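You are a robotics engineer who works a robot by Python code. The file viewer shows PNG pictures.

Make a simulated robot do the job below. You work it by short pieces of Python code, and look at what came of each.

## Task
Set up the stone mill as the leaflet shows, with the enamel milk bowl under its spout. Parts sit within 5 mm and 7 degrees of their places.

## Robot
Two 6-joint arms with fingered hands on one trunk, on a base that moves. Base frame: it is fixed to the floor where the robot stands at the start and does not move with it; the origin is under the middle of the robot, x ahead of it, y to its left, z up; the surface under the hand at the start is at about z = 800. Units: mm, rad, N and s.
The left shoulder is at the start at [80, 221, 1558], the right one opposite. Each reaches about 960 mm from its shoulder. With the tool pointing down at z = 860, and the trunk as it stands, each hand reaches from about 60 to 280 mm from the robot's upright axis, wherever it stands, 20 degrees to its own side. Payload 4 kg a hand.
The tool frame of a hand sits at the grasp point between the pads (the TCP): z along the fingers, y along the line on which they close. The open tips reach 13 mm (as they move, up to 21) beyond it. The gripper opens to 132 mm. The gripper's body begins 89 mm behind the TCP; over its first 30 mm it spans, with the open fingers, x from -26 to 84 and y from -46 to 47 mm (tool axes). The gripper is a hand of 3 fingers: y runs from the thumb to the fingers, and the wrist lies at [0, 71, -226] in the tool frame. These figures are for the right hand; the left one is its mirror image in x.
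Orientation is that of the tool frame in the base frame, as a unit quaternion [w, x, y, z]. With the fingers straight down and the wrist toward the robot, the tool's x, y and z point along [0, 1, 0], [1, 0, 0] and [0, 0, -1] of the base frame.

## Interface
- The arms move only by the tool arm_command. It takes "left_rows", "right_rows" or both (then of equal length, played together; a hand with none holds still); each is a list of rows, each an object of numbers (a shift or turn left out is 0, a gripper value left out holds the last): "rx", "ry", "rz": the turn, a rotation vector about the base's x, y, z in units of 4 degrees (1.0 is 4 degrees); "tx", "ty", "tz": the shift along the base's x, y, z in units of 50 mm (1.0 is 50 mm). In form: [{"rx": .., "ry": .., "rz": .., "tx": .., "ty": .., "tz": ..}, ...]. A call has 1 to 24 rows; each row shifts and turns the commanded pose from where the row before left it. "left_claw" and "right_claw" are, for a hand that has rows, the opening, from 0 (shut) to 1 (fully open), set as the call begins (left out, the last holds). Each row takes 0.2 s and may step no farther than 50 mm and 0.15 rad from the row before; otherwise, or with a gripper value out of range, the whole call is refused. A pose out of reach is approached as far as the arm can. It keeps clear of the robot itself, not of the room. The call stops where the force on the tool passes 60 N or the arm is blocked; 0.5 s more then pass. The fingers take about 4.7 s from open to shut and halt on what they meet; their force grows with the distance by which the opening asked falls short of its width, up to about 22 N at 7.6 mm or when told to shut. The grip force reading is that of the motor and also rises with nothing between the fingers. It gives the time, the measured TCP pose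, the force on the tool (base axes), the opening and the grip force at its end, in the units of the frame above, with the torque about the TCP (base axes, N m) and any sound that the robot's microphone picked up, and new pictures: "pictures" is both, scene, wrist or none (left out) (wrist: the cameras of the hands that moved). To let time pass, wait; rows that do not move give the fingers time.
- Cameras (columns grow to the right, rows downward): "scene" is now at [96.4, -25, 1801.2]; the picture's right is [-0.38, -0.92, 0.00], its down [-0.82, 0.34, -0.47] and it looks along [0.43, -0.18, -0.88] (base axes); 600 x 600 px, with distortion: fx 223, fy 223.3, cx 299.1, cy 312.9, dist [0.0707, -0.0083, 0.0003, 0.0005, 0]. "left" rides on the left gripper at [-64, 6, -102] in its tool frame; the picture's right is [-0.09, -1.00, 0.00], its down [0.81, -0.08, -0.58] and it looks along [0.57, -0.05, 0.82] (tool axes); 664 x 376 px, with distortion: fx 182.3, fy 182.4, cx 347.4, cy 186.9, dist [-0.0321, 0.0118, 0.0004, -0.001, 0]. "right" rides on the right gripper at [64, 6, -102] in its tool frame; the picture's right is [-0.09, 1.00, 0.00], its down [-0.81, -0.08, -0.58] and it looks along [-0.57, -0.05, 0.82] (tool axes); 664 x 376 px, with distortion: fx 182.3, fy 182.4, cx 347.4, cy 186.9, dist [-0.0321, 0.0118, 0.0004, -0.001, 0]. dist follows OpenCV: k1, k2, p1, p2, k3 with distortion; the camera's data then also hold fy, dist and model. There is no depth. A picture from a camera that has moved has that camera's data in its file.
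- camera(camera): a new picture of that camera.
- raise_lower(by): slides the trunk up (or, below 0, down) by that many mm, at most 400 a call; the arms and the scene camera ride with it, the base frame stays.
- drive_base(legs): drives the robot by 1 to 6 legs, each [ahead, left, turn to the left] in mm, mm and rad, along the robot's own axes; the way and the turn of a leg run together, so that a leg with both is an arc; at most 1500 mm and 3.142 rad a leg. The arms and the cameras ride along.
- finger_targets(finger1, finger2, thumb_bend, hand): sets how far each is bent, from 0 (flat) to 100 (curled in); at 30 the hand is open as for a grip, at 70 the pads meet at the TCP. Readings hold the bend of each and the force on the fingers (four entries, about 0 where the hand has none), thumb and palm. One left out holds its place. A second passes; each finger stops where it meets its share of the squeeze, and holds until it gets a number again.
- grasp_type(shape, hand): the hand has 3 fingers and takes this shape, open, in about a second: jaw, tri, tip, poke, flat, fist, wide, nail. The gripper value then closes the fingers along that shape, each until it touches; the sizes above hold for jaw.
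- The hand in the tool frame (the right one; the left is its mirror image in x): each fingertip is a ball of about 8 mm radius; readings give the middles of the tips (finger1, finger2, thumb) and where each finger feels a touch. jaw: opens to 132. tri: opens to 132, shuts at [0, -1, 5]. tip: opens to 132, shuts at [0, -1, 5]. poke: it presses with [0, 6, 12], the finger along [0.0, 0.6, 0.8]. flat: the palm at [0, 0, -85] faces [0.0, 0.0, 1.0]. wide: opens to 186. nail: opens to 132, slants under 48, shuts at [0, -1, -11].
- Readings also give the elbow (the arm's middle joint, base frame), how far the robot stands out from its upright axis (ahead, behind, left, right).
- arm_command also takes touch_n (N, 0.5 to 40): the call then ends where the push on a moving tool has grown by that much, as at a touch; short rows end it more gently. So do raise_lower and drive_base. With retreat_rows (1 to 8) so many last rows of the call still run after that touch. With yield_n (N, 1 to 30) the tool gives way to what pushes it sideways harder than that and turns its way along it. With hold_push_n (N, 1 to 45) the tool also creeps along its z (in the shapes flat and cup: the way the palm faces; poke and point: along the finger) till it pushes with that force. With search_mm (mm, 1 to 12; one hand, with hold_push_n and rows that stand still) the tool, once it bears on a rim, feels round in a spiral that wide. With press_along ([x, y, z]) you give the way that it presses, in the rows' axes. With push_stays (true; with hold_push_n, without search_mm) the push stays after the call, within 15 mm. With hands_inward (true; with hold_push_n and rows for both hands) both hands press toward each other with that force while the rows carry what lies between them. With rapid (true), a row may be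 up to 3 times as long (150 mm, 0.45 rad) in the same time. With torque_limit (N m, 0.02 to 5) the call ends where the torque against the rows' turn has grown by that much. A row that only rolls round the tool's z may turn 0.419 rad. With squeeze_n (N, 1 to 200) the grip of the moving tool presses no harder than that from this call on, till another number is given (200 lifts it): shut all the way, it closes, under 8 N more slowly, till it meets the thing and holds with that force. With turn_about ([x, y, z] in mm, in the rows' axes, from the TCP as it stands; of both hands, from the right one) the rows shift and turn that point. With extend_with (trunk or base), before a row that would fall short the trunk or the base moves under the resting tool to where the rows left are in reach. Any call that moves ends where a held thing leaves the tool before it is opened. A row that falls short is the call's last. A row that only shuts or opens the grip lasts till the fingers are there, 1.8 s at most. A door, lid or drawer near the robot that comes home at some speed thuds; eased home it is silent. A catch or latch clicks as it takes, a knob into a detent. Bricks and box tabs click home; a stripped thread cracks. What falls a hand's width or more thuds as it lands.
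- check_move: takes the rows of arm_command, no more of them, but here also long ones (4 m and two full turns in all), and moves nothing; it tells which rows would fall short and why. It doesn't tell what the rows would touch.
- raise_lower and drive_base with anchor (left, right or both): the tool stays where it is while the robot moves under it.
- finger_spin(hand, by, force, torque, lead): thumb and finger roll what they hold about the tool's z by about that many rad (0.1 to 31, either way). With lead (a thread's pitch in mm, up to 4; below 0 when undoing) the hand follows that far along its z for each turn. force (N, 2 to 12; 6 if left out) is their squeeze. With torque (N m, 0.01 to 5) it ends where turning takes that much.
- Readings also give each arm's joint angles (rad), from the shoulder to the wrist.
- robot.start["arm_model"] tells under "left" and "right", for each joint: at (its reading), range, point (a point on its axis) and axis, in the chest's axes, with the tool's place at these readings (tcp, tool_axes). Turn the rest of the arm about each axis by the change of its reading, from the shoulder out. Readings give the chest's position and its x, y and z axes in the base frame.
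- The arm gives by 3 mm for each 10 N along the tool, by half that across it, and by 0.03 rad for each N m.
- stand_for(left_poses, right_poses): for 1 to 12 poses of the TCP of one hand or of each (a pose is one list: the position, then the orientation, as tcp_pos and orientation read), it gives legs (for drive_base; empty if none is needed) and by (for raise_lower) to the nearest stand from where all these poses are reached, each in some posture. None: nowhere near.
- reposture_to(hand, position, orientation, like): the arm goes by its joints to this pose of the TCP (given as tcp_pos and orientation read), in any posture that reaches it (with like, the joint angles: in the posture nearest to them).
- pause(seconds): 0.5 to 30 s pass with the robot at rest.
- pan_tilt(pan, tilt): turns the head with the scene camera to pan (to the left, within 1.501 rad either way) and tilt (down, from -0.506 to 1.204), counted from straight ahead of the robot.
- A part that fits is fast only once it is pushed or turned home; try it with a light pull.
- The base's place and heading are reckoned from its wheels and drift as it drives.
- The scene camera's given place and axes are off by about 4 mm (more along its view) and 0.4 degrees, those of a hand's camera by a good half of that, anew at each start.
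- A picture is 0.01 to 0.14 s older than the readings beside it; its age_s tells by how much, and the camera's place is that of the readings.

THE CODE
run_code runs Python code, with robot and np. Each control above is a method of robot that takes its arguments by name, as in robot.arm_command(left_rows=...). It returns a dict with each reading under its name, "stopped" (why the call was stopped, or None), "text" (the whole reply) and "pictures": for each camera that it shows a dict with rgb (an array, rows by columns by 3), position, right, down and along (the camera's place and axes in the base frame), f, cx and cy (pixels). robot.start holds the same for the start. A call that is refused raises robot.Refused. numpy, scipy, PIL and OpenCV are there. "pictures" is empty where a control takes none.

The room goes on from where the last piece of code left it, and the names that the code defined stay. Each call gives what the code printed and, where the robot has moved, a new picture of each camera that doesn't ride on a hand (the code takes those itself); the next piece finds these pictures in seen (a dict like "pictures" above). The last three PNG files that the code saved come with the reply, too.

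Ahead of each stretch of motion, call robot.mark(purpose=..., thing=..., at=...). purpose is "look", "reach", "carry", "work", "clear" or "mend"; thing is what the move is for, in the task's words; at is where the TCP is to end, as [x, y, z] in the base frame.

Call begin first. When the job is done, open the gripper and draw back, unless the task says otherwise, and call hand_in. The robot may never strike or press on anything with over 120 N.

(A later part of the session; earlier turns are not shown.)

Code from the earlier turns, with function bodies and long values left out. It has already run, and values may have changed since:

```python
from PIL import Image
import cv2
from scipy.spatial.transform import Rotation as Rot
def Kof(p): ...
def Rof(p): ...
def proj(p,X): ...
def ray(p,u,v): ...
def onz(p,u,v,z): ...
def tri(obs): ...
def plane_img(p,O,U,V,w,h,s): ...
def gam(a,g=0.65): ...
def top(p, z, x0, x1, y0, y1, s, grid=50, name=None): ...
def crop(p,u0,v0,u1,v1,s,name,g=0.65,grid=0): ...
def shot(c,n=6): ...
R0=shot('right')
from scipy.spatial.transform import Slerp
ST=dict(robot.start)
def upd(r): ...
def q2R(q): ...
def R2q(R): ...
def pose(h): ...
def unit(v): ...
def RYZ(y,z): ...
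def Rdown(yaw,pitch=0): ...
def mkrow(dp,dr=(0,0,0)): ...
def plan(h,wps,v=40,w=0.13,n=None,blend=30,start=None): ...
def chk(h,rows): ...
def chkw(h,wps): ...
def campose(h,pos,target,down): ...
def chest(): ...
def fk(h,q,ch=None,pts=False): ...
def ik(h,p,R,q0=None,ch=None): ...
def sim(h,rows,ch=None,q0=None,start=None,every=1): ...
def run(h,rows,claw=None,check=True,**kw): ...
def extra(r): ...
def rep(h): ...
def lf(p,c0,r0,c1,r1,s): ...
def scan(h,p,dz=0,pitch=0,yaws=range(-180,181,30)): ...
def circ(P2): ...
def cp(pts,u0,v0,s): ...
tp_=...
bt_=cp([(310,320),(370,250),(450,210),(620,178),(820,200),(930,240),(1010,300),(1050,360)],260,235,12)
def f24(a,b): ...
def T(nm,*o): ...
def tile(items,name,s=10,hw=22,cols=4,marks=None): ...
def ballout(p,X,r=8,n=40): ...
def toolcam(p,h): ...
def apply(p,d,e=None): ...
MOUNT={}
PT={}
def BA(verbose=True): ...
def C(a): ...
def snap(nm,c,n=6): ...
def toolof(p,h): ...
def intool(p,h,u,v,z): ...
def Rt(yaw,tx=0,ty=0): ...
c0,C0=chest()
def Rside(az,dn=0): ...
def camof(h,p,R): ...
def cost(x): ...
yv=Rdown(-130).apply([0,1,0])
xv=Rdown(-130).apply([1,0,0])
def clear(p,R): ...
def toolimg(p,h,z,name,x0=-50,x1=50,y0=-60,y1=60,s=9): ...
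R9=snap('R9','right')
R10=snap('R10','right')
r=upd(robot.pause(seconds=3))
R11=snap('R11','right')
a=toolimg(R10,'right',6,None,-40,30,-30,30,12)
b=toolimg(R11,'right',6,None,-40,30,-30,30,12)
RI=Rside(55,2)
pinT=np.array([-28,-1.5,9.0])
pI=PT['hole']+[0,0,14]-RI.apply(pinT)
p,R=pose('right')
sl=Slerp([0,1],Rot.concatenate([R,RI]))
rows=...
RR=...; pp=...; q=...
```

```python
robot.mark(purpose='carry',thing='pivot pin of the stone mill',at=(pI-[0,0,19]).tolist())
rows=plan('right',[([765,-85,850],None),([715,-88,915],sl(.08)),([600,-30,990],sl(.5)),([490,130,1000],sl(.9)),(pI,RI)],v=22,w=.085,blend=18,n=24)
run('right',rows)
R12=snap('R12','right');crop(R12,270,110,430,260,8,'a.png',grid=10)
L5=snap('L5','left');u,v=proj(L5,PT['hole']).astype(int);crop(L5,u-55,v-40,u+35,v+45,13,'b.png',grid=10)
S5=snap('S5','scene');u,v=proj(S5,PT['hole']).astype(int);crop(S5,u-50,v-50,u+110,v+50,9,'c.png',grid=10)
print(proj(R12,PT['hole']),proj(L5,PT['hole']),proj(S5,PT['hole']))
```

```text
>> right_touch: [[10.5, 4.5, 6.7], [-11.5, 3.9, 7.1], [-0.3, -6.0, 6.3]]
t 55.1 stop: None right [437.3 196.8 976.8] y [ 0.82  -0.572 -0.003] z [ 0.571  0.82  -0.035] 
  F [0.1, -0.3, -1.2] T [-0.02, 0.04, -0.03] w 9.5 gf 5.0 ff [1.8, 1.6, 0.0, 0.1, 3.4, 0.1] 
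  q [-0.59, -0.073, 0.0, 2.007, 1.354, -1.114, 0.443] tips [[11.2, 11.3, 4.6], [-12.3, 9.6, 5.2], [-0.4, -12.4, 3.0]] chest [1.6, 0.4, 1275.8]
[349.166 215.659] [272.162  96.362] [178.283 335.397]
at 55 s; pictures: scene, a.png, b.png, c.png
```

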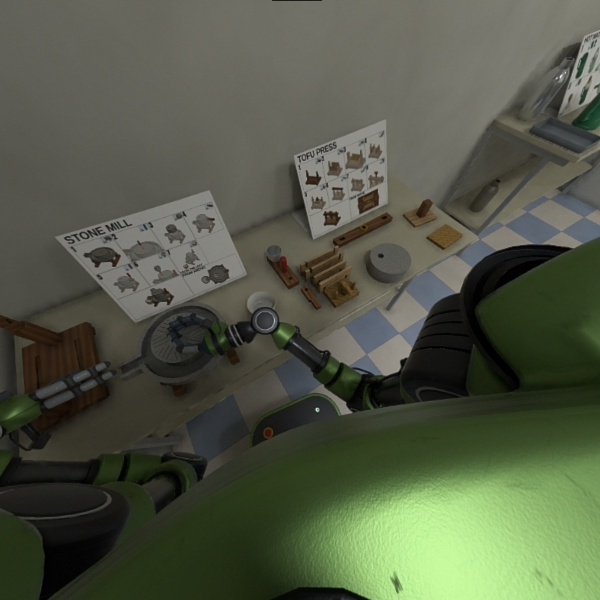

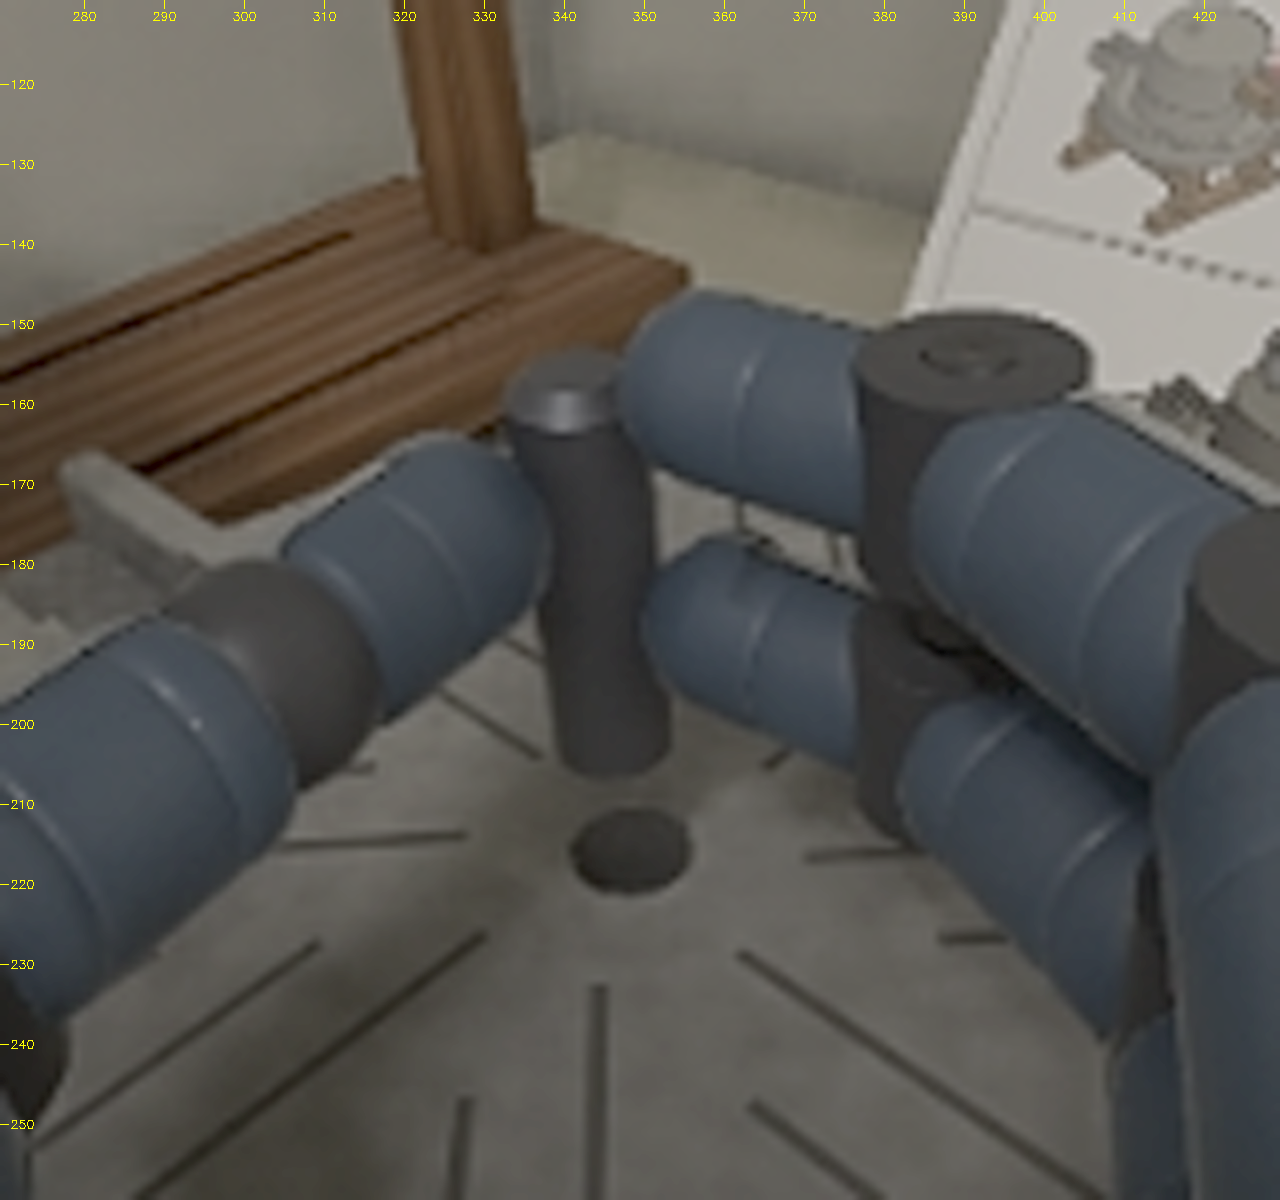

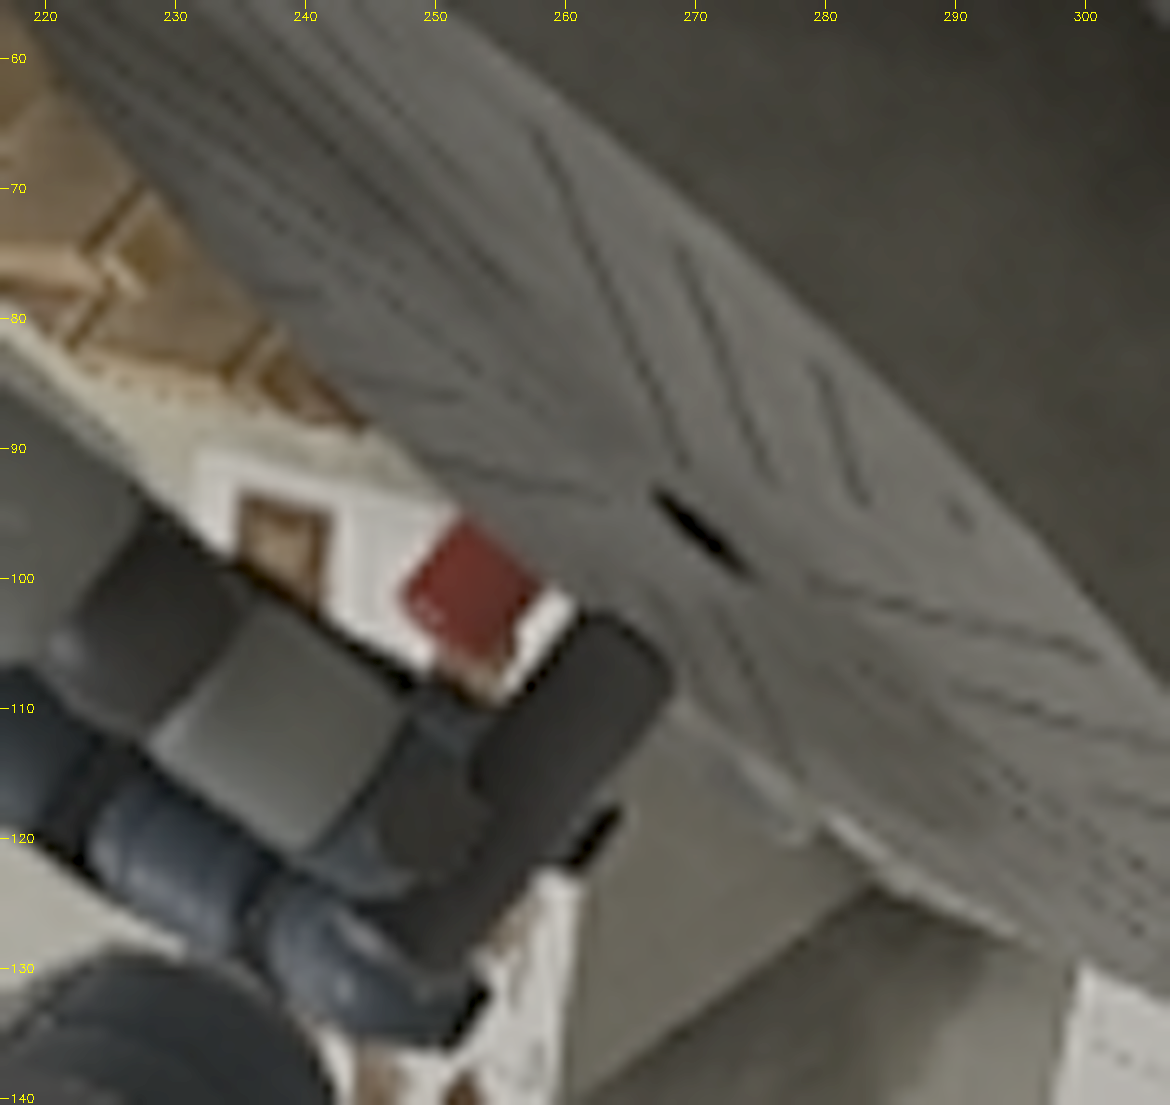

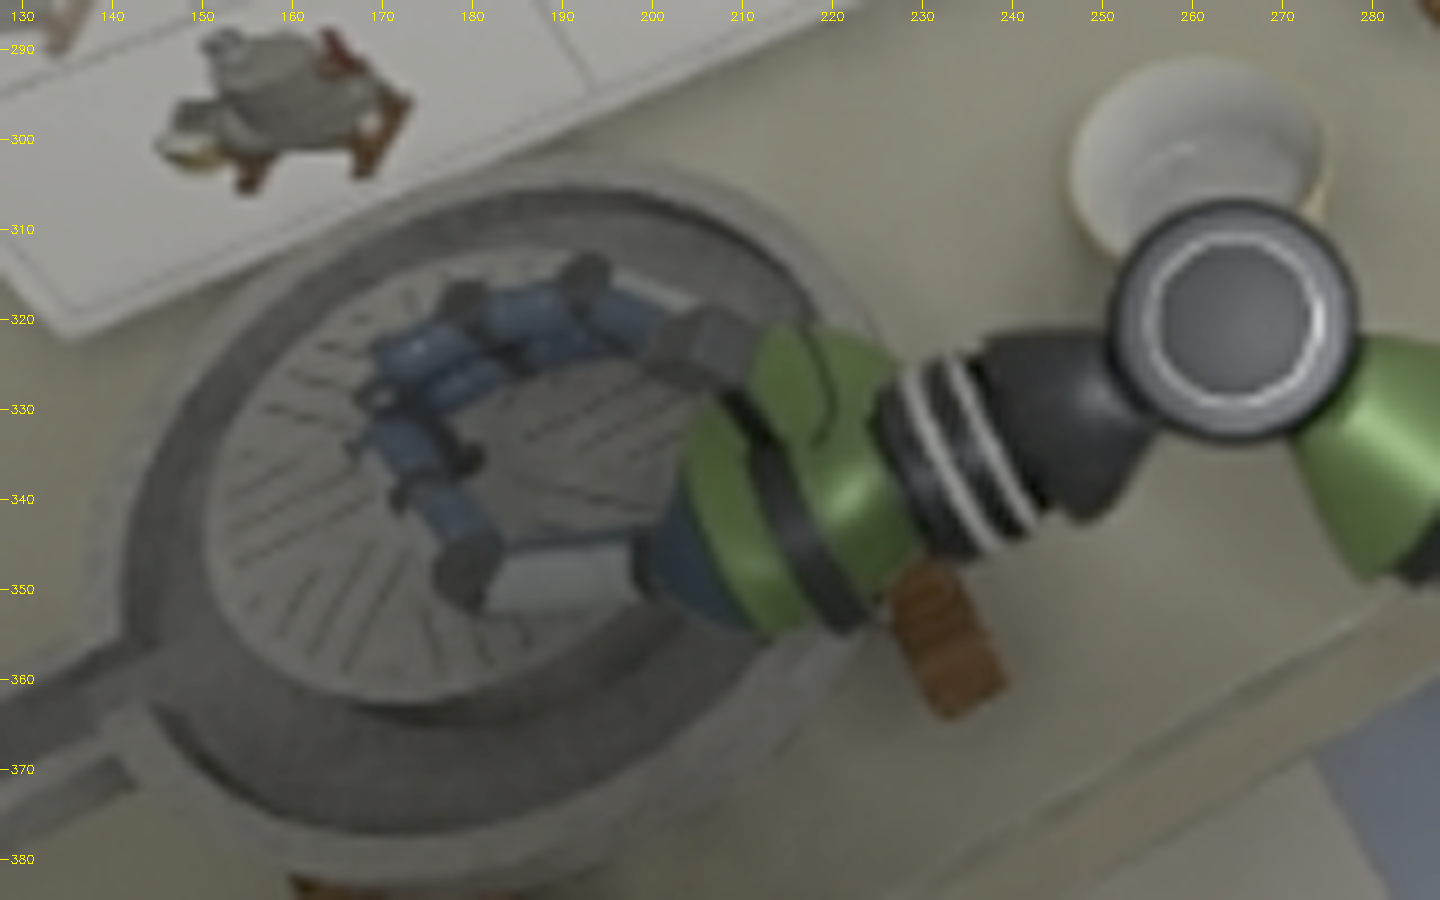

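```python
def side(p,X,w=25,lo=10,hi=60,s=14,grid=5):
    d=X-p['position'];d[2]=0;d=unit(d);rt=np.cross(d,[0,0,1])
    im=plane_img(p,X-rt*w+[0,0,hi],rt,[0,0,-1],2*w,lo+hi,s).astype(float);im=gam(np.clip((im-im.min())/(im.max()-im.min())*255,0,255),.6).copy()
    for a in range(-w,w+1,grid):
        cv2.putText(im,str(a),(int((a+w)*s)-8,12),0,0.4,(255,255,0),1)
        for b in range(-lo,hi+1,grid): cv2.drawMarker(im,(int((a+w)*s),int((hi-b)*s)),(255,0,0) if a==0 else (0,255,255),0,5,1)
    for b in range(-lo,hi+1,grid): cv2.putText(im,str(b),(2,int((hi-b)*s)+4),0,0.4,(255,255,0),1)
    print('right dir',rt,'view',d);return im
H=PT['hole'].copy()
Image.fromarray(np.hstack([side(R12,H),side(L5,H)])).save('a.png')
```

```text
right dir [ 0.861 -0.509  0.   ] view [0.509 0.861 0.   ]
right dir [-0.858 -0.513  0.   ] view [ 0.513 -0.858  0.   ]
at 55 s; pictures: a.png
```

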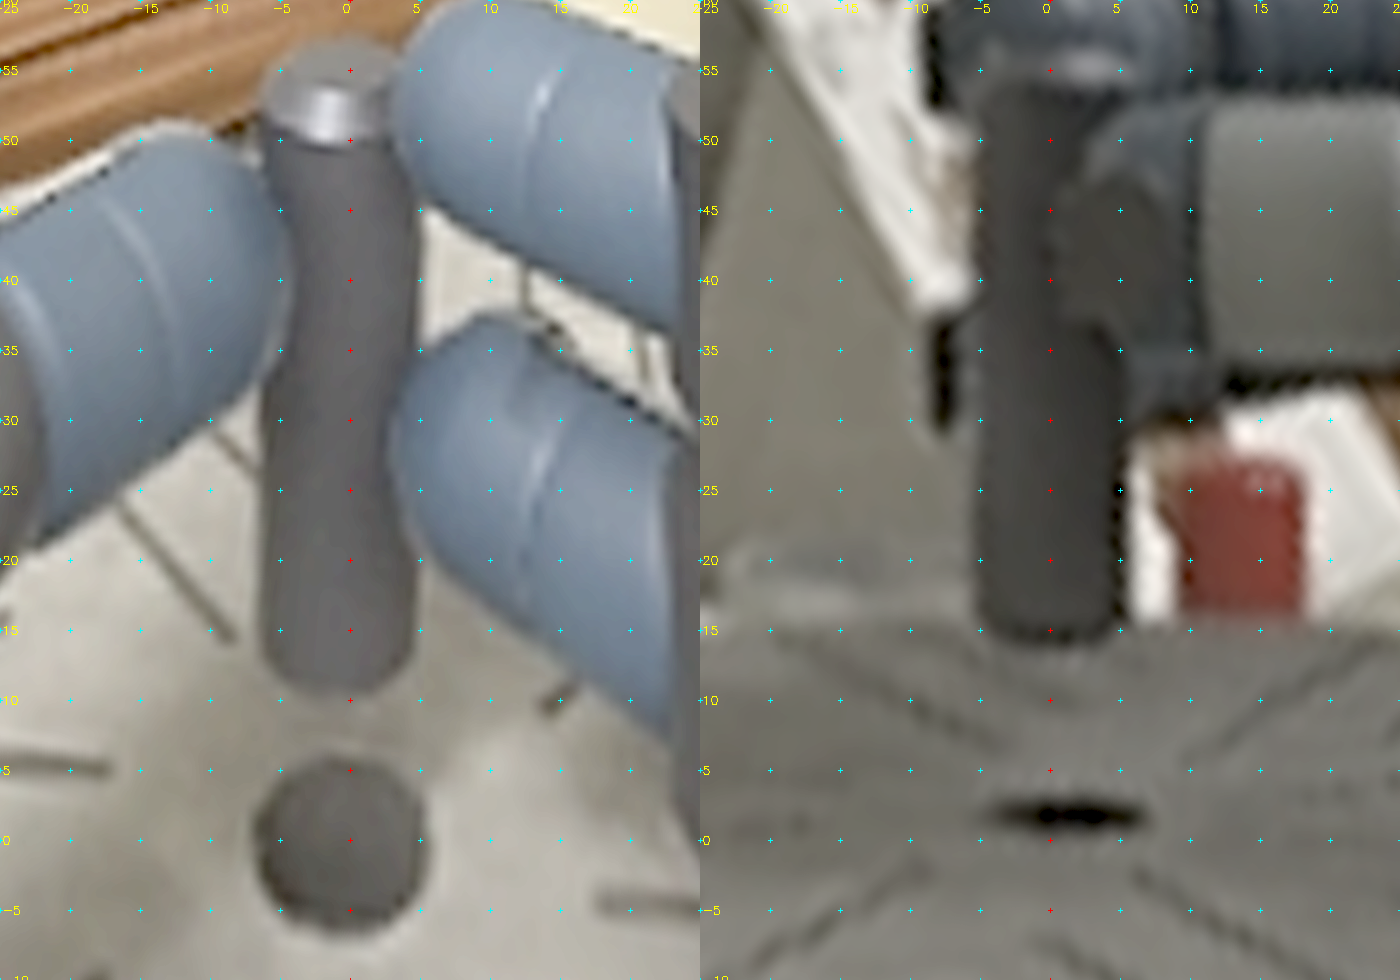

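```python
d=np.array([-0.55,-1.45,-10.5])
run('right',[mkrow(d*k) for k in (.25,.35,.25,.15)])
def both(nm='a.png',X=None,**k):
    X=H if X is None else X
    a=snap('Rx','right');b=snap('Lx','left');Image.fromarray(np.hstack([side(a,X,**k),side(b,X,**k)])).save(nm);return a,b
Rx,Lx=both();crop(Lx,150,20,330,150,8,'b.png')
```

```text
>> right_touch: [[9.7, 5.7, 6.4], [-11.5, 3.4, 6.8], [0.0, -7.4, 5.9]]
t 56.3 stop: None right [437.2 195.  966.9] y [ 0.82  -0.572 -0.003] z [ 0.571  0.82  -0.035] 
  F [0.5, 0.2, -0.7] T [0.0, 0.01, 0.0] w 9.5 gf 5.3 ff [1.8, 1.6, 0.1, 0.0, 3.4, 0.0] 
  q [-0.586, -0.082, 0.0, 1.986, 1.372, -1.112, 0.41] tips [[11.2, 11.3, 4.6], [-12.3, 9.6, 5.2], [-0.4, -12.4, 3.0]] chest [1.6, 0.4, 1275.8]
right dir [ 0.865 -0.502  0.   ] view [0.502 0.865 0.   ]
right dir [-0.858 -0.513  0.   ] view [ 0.513 -0.858  0.   ]
at 56 s; pictures: scene, a.png, b.png
```

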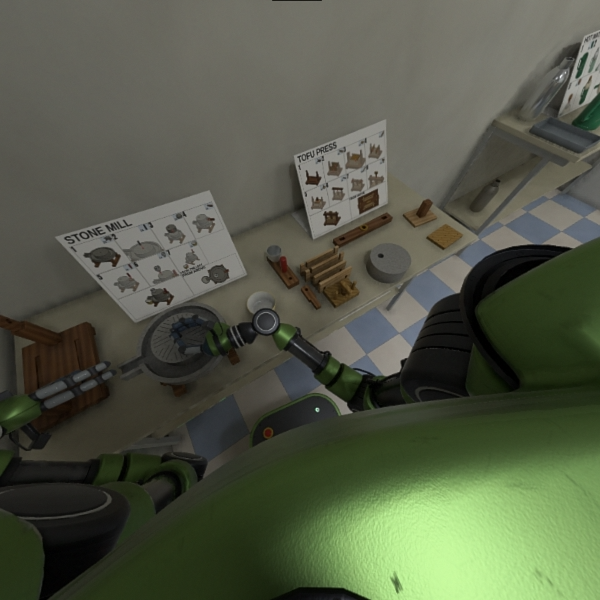

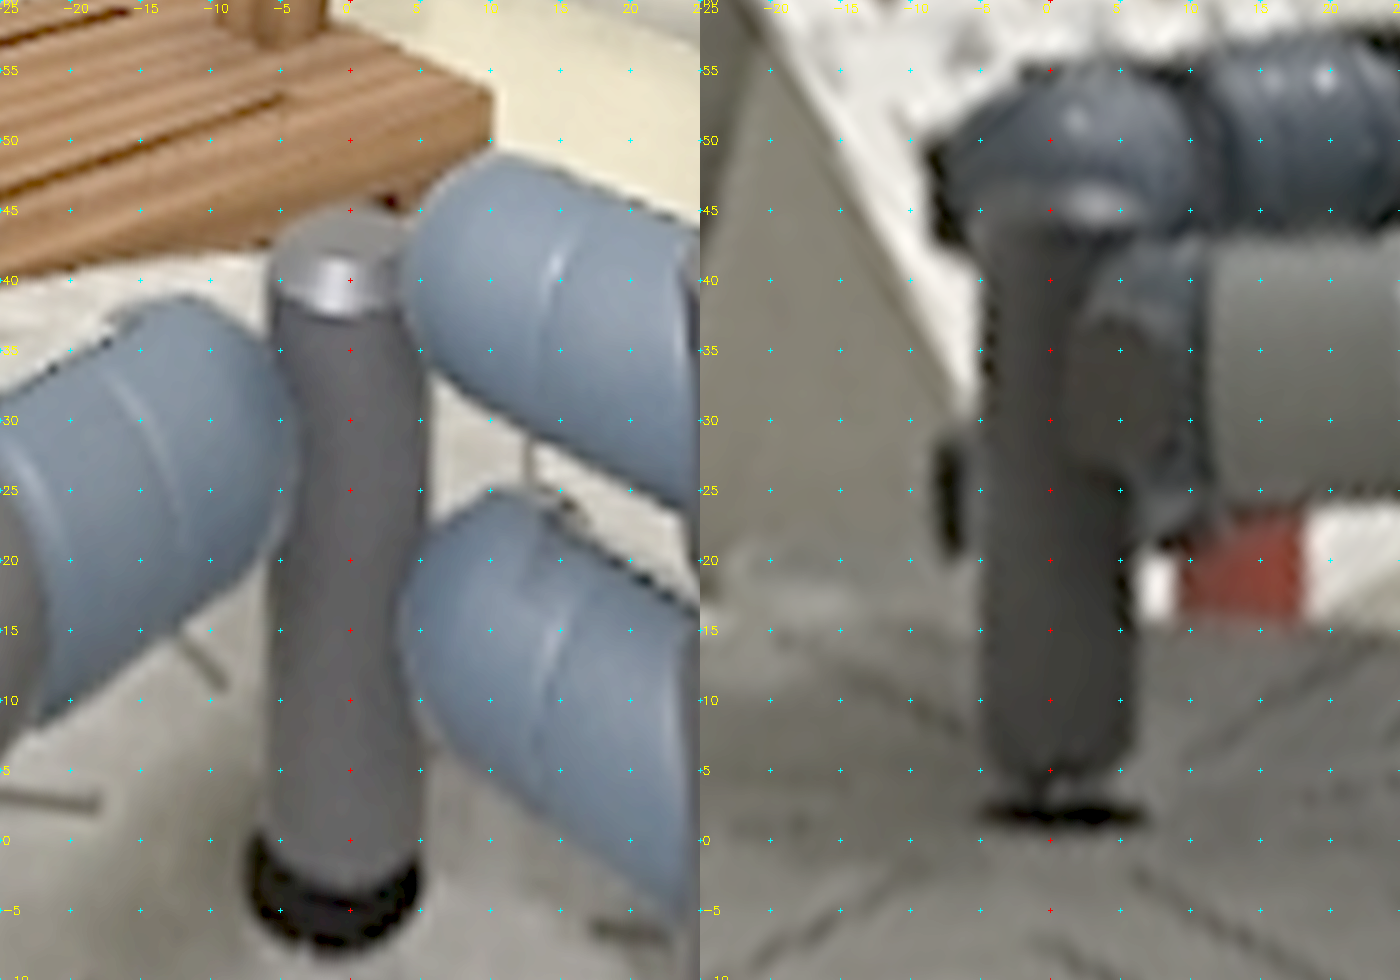

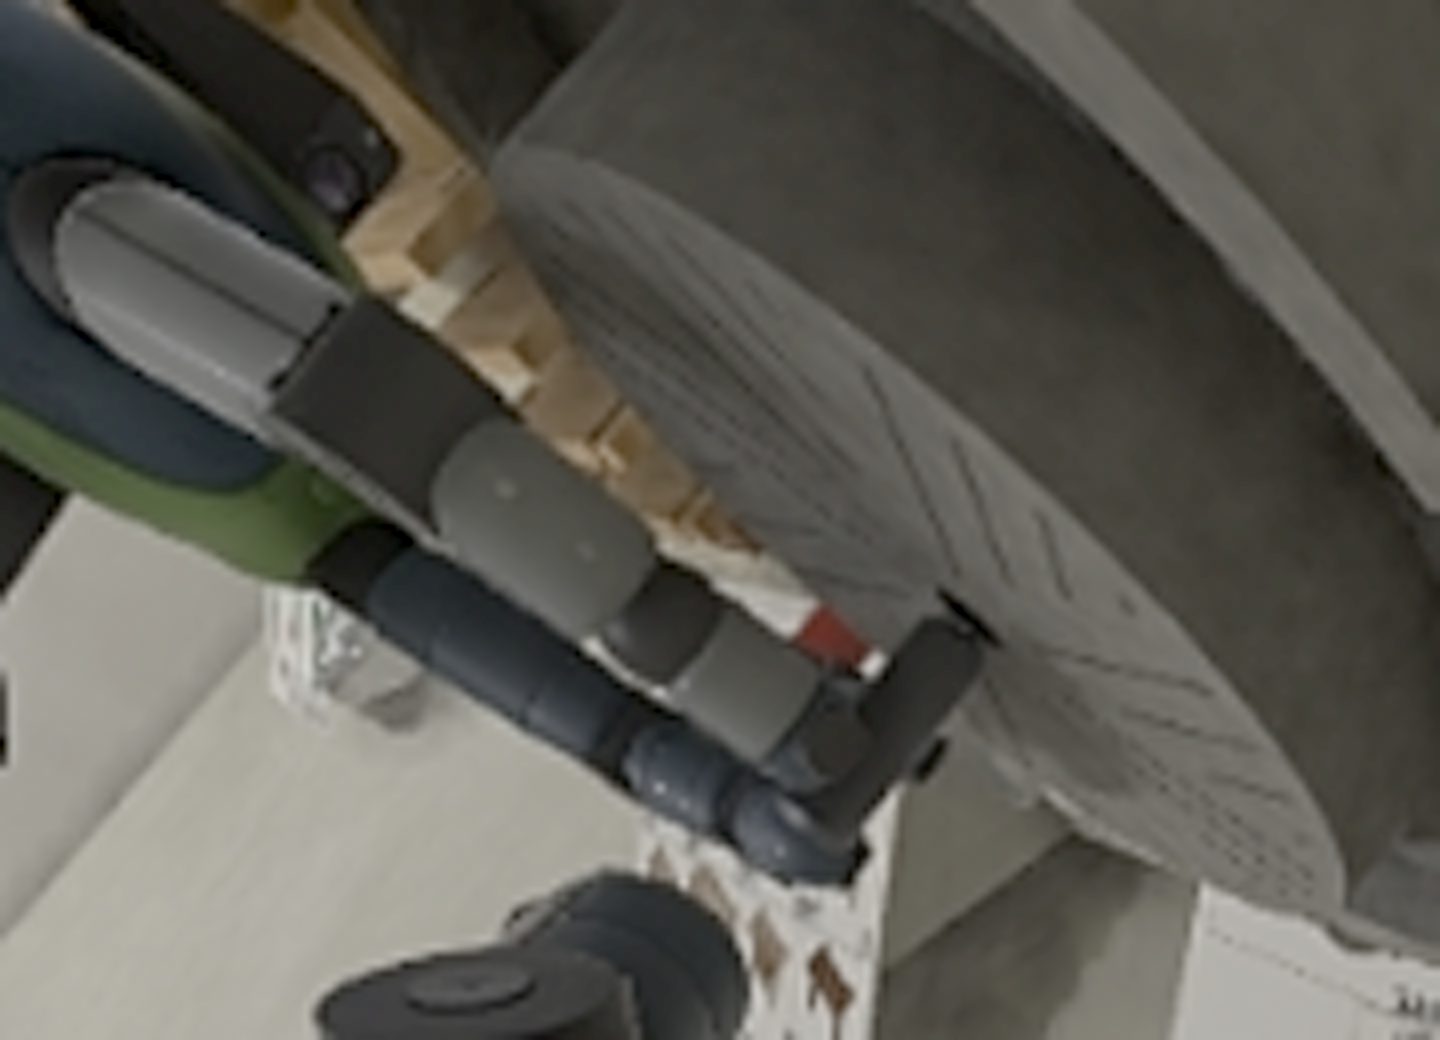

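```python
run('right',[mkrow([-.65,.15,-.5])]+[mkrow([0,0,-1.1])]*7,touch_n=1.5)
Rx,Lx=both()
```

```text
>> right_touch: [[10.1, 4.5, 6.7], [-10.6, 3.9, 6.9], [-0.1, -7.5, 6.3]]
t 58.2 stop: None right [437.7 194.  959.5] y [ 0.82  -0.572 -0.003] z [ 0.571  0.82  -0.035] 
  F [-0.2, 0.1, -0.2] T [0.0, 0.03, 0.03] w 9.5 gf 5.7 ff [1.8, 1.6, 0.0, 0.0, 3.4, 0.0] 
  q [-0.588, -0.087, 0.0, 1.969, 1.382, -1.107, 0.384] tips [[11.2, 11.3, 4.6], [-12.3, 9.6, 5.2], [-0.4, -12.4, 3.0]] chest [1.6, 0.4, 1275.8]
right dir [ 0.858 -0.513  0.   ] view [0.513 0.858 0.   ]
right dir [-0.858 -0.513  0.   ] view [ 0.513 -0.858  0.   ]
at 58 s; pictures: scene, a.png
```

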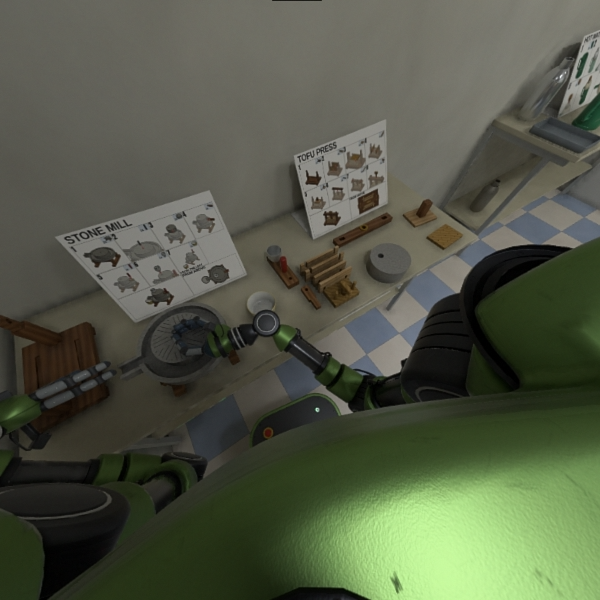

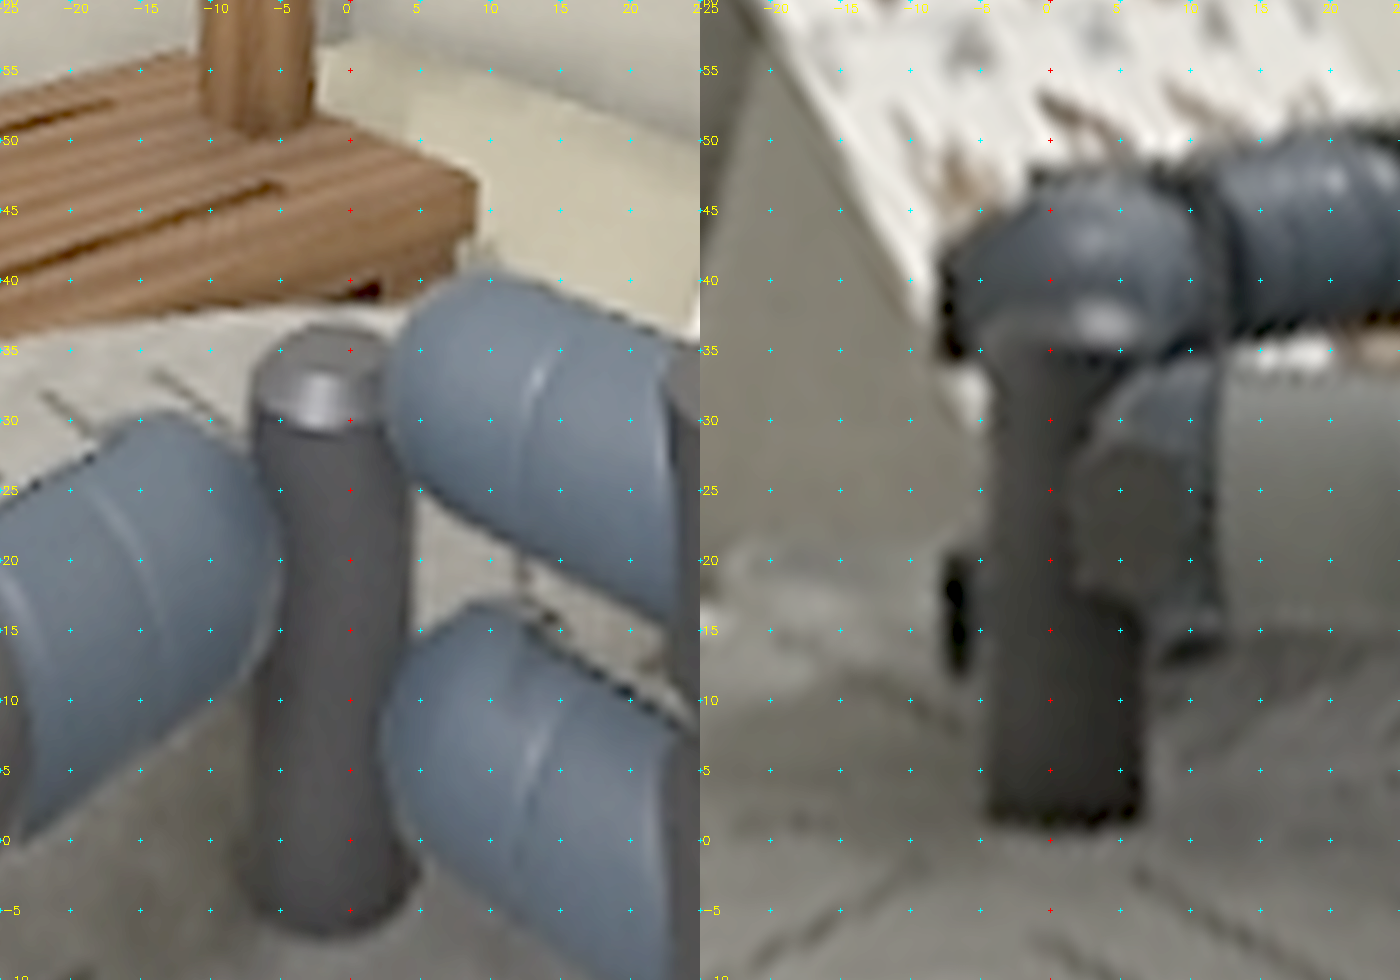

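```python
run('right',[mkrow([0,0,-1.0])]*3,touch_n=1.5)
run('right',[mkrow([0,0,0])]*3,claw=0.15)
Rx,Lx=both()
```

```text
>> right_touch: [[10.6, 4.9, 6.3], [-10.5, 4.2, 6.7], [0.3, -6.8, 5.8]]
t 59.1 stop: None right [438.7 195.3 956.8] y [ 0.82  -0.572 -0.003] z [ 0.571  0.82  -0.035] 
  F [0.0, -0.6, 1.4] T [-0.02, -0.01, 0.01] w 9.5 gf 4.4 ff [1.8, 1.5, 0.1, 0.0, 3.5, 0.0] 
  q [-0.586, -0.087, 0.0, 1.958, 1.388, -1.107, 0.374] tips [[11.2, 11.3, 4.6], [-12.3, 9.6, 5.2], [-0.4, -12.4, 3.0]] chest [1.5, 0.4, 1275.8]
  >> left_mean force: [-0.01, -0.04, -0.02]
  >> right_mean force: [0.07, 0.08, -0.22]
t 60.4 stop: None right [438.9 195.3 956.8] y [ 0.82  -0.572 -0.003] z [ 0.571  0.82  -0.035] 
  F [-0.6, -0.3, -0.1] T [-0.03, -0.01, -0.01] w 20.9 gf 0.0 ff [0.1, 0.0, 0.1, 0.0, 0.0, 0.0] 
  q [-0.586, -0.087, 0.0, 1.958, 1.388, -1.107, 0.374] tips [[11.7, 16.7, 4.7], [-11.9, 18.1, 4.6], [-0.9, -18.9, 4.0]] chest [1.6, 0.4, 1275.8]
right dir [ 0.87  -0.493  0.   ] view [0.493 0.87  0.   ]
right dir [-0.858 -0.513  0.   ] view [ 0.513 -0.858  0.   ]
at 60 s; pictures: scene, a.png
```

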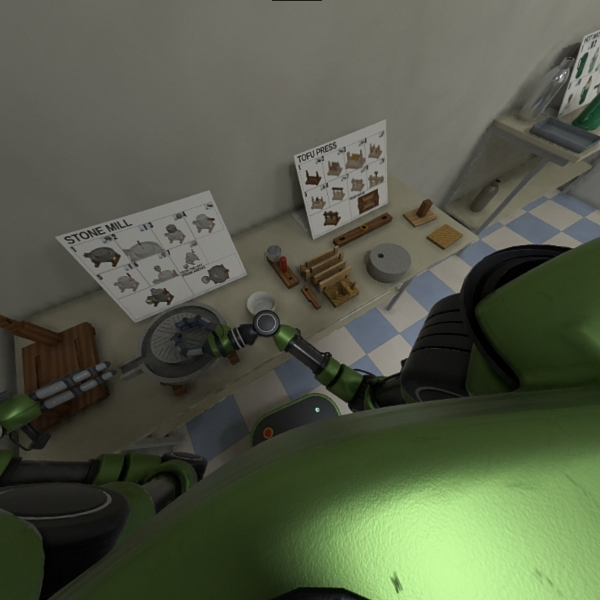

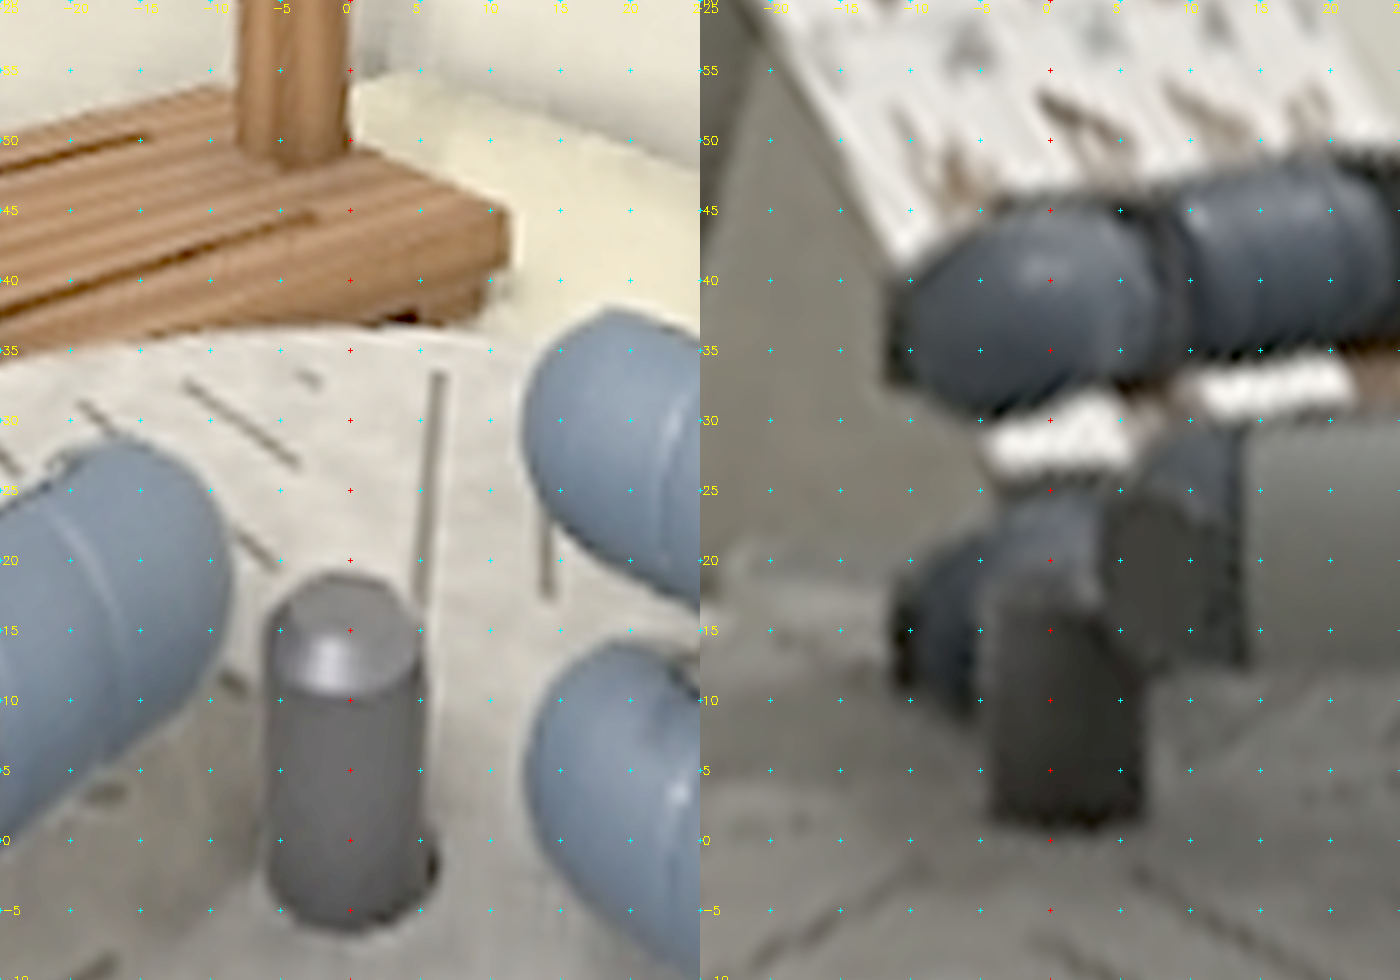

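```python
TC=apply(toolcam(R0,'right'),MOUNT['right'])
def onx(u,v,x):
    d=ray(TC,u,v);return (TC['position']+d*(x-TC['position'][0])/d[0])[1:]
for x2 in (20.5,21.5):
  for nm,j2,j1,tip in [('132',f24(1147,370),f24(1203,457),(74,4.8)),('47',(427,152.5),f24(1148,450),(31.6,5.3)),('28',f24(988,368),f24(1110,442),(22.7,4.7)),('0',f24(914,371),f24(1032,438),(5,4.4))]:
    a=onx(*j2,x2);b=onx(*j1,x2+2);t=np.array(tip)
    print(x2,nm,a.round(1),b.round(1),'dist len',np.linalg.norm(t-a).round(1),'ang',np.degrees(np.arctan2(*(t-a))).round(1),'mid',np.linalg.norm(a-b).round(1),np.degrees(np.arctan2(*(a-b))).round(1))
for z in (858,861,864): print(z,circ([onz(C('R0'),u,v,z) for u,v in tp_]),onz(C('R0'),*cp([(739,640)],260,235,12)[0],z))
print(circ([onz(C('R0'),u,v,801) for u,v in bt_]))
S6=snap('S6','scene',10);top(S6,861,350,700,-720,-150,2.6,50,'a.png');
```

```text
20.5 132 [ 68.3 -19.9] [ 57.1 -52. ] dist len 25.3 ang 12.9 mid 34.0 19.3
20.5 47 [ 45.4 -14. ] [ 50.7 -49.4] dist len 23.8 ang -35.6 mid 35.7 -8.5
20.5 28 [ 37.5 -13.2] [ 46.5 -46.7] dist len 23.2 ang -39.6 mid 34.6 -15.0
20.5 0 [ 21.4 -11.8] [ 35.4 -44. ] dist len 23.0 ang -45.5 mid 35.2 -23.4
21.5 132 [ 66.9 -21.8] [ 55.9 -53.2] dist len 27.5 ang 14.9 mid 33.2 19.4
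21.5 47 [ 44.5 -16.1] [ 49.7 -50.7] dist len 25.0 ang -31.2 mid 35.0 -8.4
21.5 28 [ 36.8 -15.3] [ 45.5 -48. ] dist len 24.5 ang -35.2 mid 33.9 -14.9
21.5 0 [ 21.1 -13.9] [ 34.7 -45.5] dist len 24.4 ang -41.4 mid 34.4 -23.3
858 (array([ 496.4, -559.7,   75. ]), 0.56) [ 520.452 -533.712  858.   ]
861 (array([ 498.2, -553.2,   73.8]), 0.55) [ 521.866 -527.655  861.   ]
864 (array([ 500. , -546.7,   72.6]), 0.54) [ 523.279 -521.597  864.   ]
(array([ 499. , -556.9,   75. ]), 0.33)
at 60 s; pictures: a.png
```

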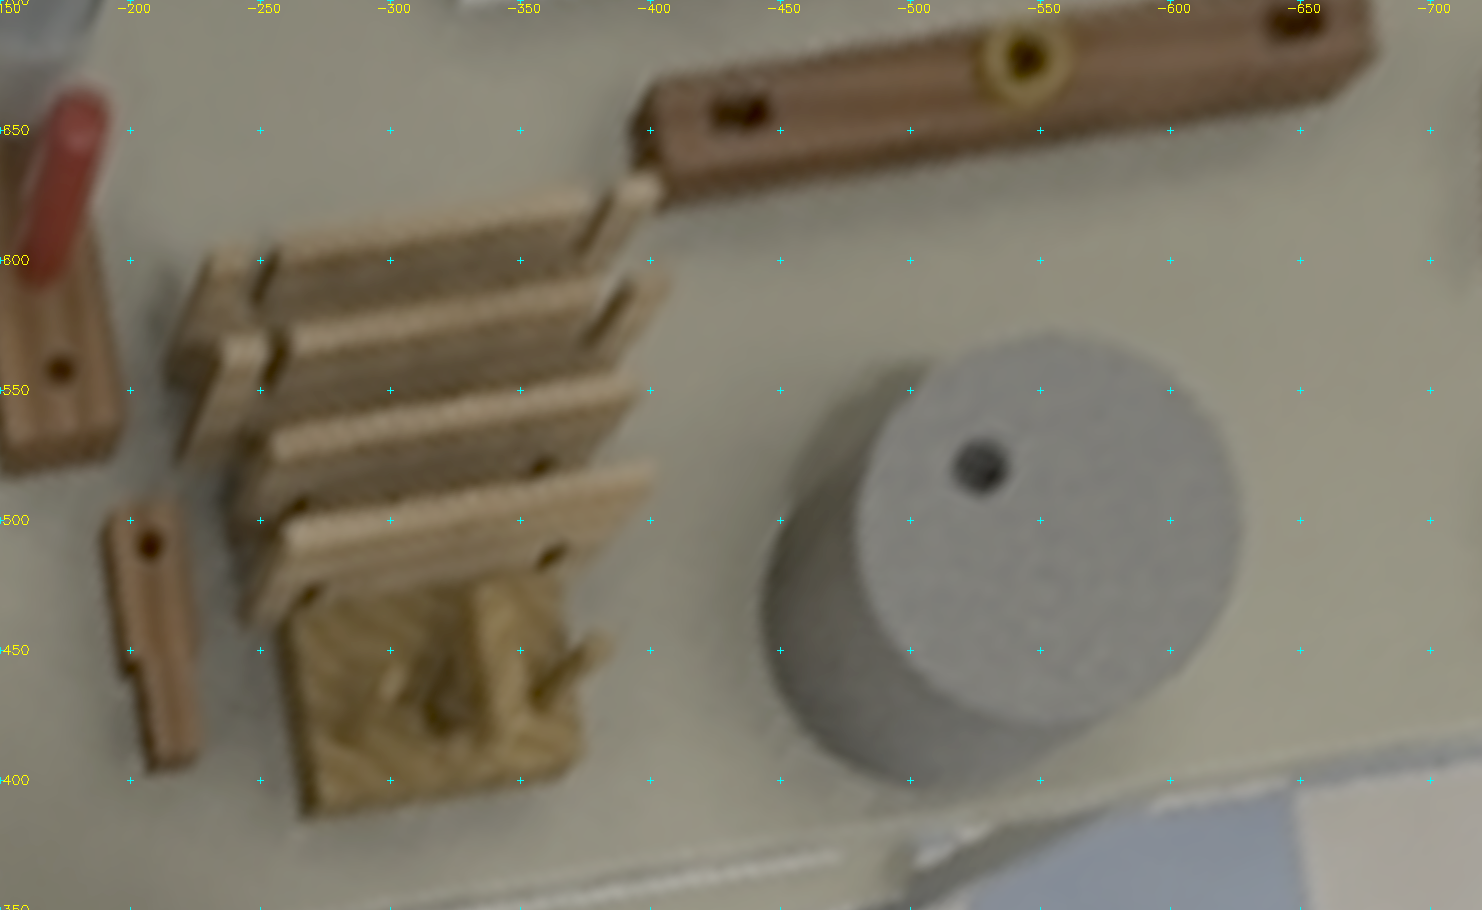

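```python
print(Rt(-133,5,0).as_matrix())
for dz in (-100,-130,-160):
    ch=(c0+[0,0,dz],C0)
    for p,yaw in [((480,-573,845),-133),((480,-573,960),-133),((450,-400,1000),-120),((440,-100,1030),-100),((445,178,1020),-83),((445,178,978),-83)]:
        q,e=ik('right',np.array(p,float),Rt(yaw,5,0),[0,.6,0,.9,.5,-1.3,2.0],ch);print(dz,p,q.round(2),e)
```

```text
[[ 0.731 -0.679  0.059]
 [-0.682 -0.729  0.064]
 [-0.    -0.087 -0.996]]
-100 (480, -573, 845) [ 0.89  0.48  0.    0.96  0.78 -1.58  1.38] 0.0
-100 (480, -573, 960) [ 0.89  0.45  0.    1.34  0.81 -1.83  1.63] 0.0
-100 (450, -400, 1000) [ 0.67  0.16  0.    1.89  0.88 -2.    1.83] 0.0
-100 (440, -100, 1030) [-0.09  0.02  0.    2.16  0.79 -1.83  2.18] 0.0
-100 (445, 178, 1020) [-0.68  0.35  0.    1.68  0.64 -1.55  2.28] 0.0
-100 (445, 178, 978) [-0.68  0.32  0.    1.6   0.65 -1.46  2.21] 0.0
-130 (480, -573, 845) [ 0.89  0.46  0.    1.09  0.78 -1.65  1.45] 0.0
-130 (480, -573, 960) [ 0.89  0.47  0.    1.41  0.83 -1.88  1.7 ] 0.0
-130 (450, -400, 1000) [ 0.66  0.17  0.    1.95  0.9  -2.01  1.9 ] 12.4
-130 (440, -100, 1030) [-0.09  0.06  0.    2.21  0.81 -1.89  2.25] 0.0
-130 (445, 178, 1020) [-0.68  0.38  0.    1.73  0.64 -1.61  2.33] 0.0
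-130 (445, 178, 978) [-0.68  0.34  0.    1.66  0.65 -1.52  2.26] 0.0
-160 (480, -573, 845) [ 0.89  0.45  0.    1.19  0.79 -1.72  1.52] 0.0
-160 (480, -573, 960) [ 0.89  0.49  0.    1.46  0.85 -1.93  1.76] 0.0
-160 (450, -400, 1000) [ 0.66  0.18  0.    2.    0.92 -2.01  1.96] 26.2
-160 (440, -100, 1030) [-0.09  0.11  0.    2.25  0.83 -1.96  2.32] 0.0
-160 (445, 178, 1020) [-0.68  0.42  0.    1.77  0.65 -1.67  2.37] 0.0
-160 (445, 178, 978) [-0.68  0.37  0.    1.71  0.64 -1.59  2.31] 0.0
at 60 s; pictures: none, as the robot has not moved
```

```python
robot.mark(purpose='clear',thing='pivot pin of the stone mill',at=[438,195,1152])
r=upd(robot.raise_lower(by=195,anchor='left'));extra(r);rep('right')
Rg=Rt(-133,5,0);tg=np.array([480,-573,895.])
robot.mark(purpose='reach',thing='runner stone of the stone mill',at=[480,-573,845])
p,R=pose('right');sl=Slerp([0,1],Rot.concatenate([R,Rg]))
rows=plan('right',[([560,-150,1060],sl(.45)),([495,-535,945],sl(.97)),(tg,Rg)],v=42,w=.12,blend=50)
print(len(rows));sim('right',rows,every=4)
run('right',rows,claw=0.80,squeeze_n=200)
R13=snap('R13','right');crop(R13,0,0,664,376,2.4,'a.png',grid=20)
top(R13,859,400,600,-660,-460,5,20,'b.png');
```

```text
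t 63.8 stop: None right [ 437.4  194.  1150.4] y [ 0.82  -0.572 -0.003] z [ 0.571  0.82  -0.035] 
  F [-0.1, -1.1, 0.2] T [-0.02, -0.01, -0.01] w 21.0 gf 0.1 ff [0.1, 0.0, 0.1, 0.1, 0.0, 0.0] 
  q [-0.586, -0.089, 0.0, 1.96, 1.388, -1.107, 0.374] tips [[11.7, 16.7, 4.7], [-11.9, 18.1, 4.6], [-0.9, -18.9, 4.0]] chest [1.5, 0.8, 1469.7]
22
0 [ 444.  175. 1146.] [-0.54 -0.1   0.    1.97  1.4  -1.12  0.41] 0.0
4 [ 497.   27. 1107.] [-0.16 -0.19  0.    2.05  1.41 -1.27  0.71] 0.0
8 [ 549. -121. 1067.] [ 0.19 -0.1   0.    1.98  1.35 -1.45  1.04] 0.0
12 [ 539. -274. 1023.] [ 0.5  -0.01  0.    1.91  1.22 -1.62  1.34] 0.0
16 [ 513. -427.  977.] [ 0.73  0.18  0.    1.68  1.02 -1.75  1.53] 0.0
20 [ 484. -563.  908.] [ 0.87  0.43  0.    1.19  0.79 -1.69  1.51] 0.0
21 [ 480. -573.  895.] [ 0.89  0.45  0.    1.12  0.78 -1.67  1.48] 0.0
t 68.8 stop: None right [ 477.2 -574.3  898.4] y [-0.679 -0.729 -0.088] z [ 0.057  0.068 -0.996] 
  F [-0.1, -0.3, -0.2] T [0.01, 0.03, 0.02] w 106.5 gf 0.1 ff [0.0, 0.0, 0.0, 0.0, 0.0, 0.0] 
  q [0.895, 0.443, 0.0, 1.148, 0.782, -1.689, 1.484] tips [[11.7, 60.3, 6.2], [-12.2, 59.8, 4.7], [0.0, -62.3, 3.4]] chest [2.1, -0.7, 1469.5]
at 69 s; pictures: scene, a.png, b.png
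```

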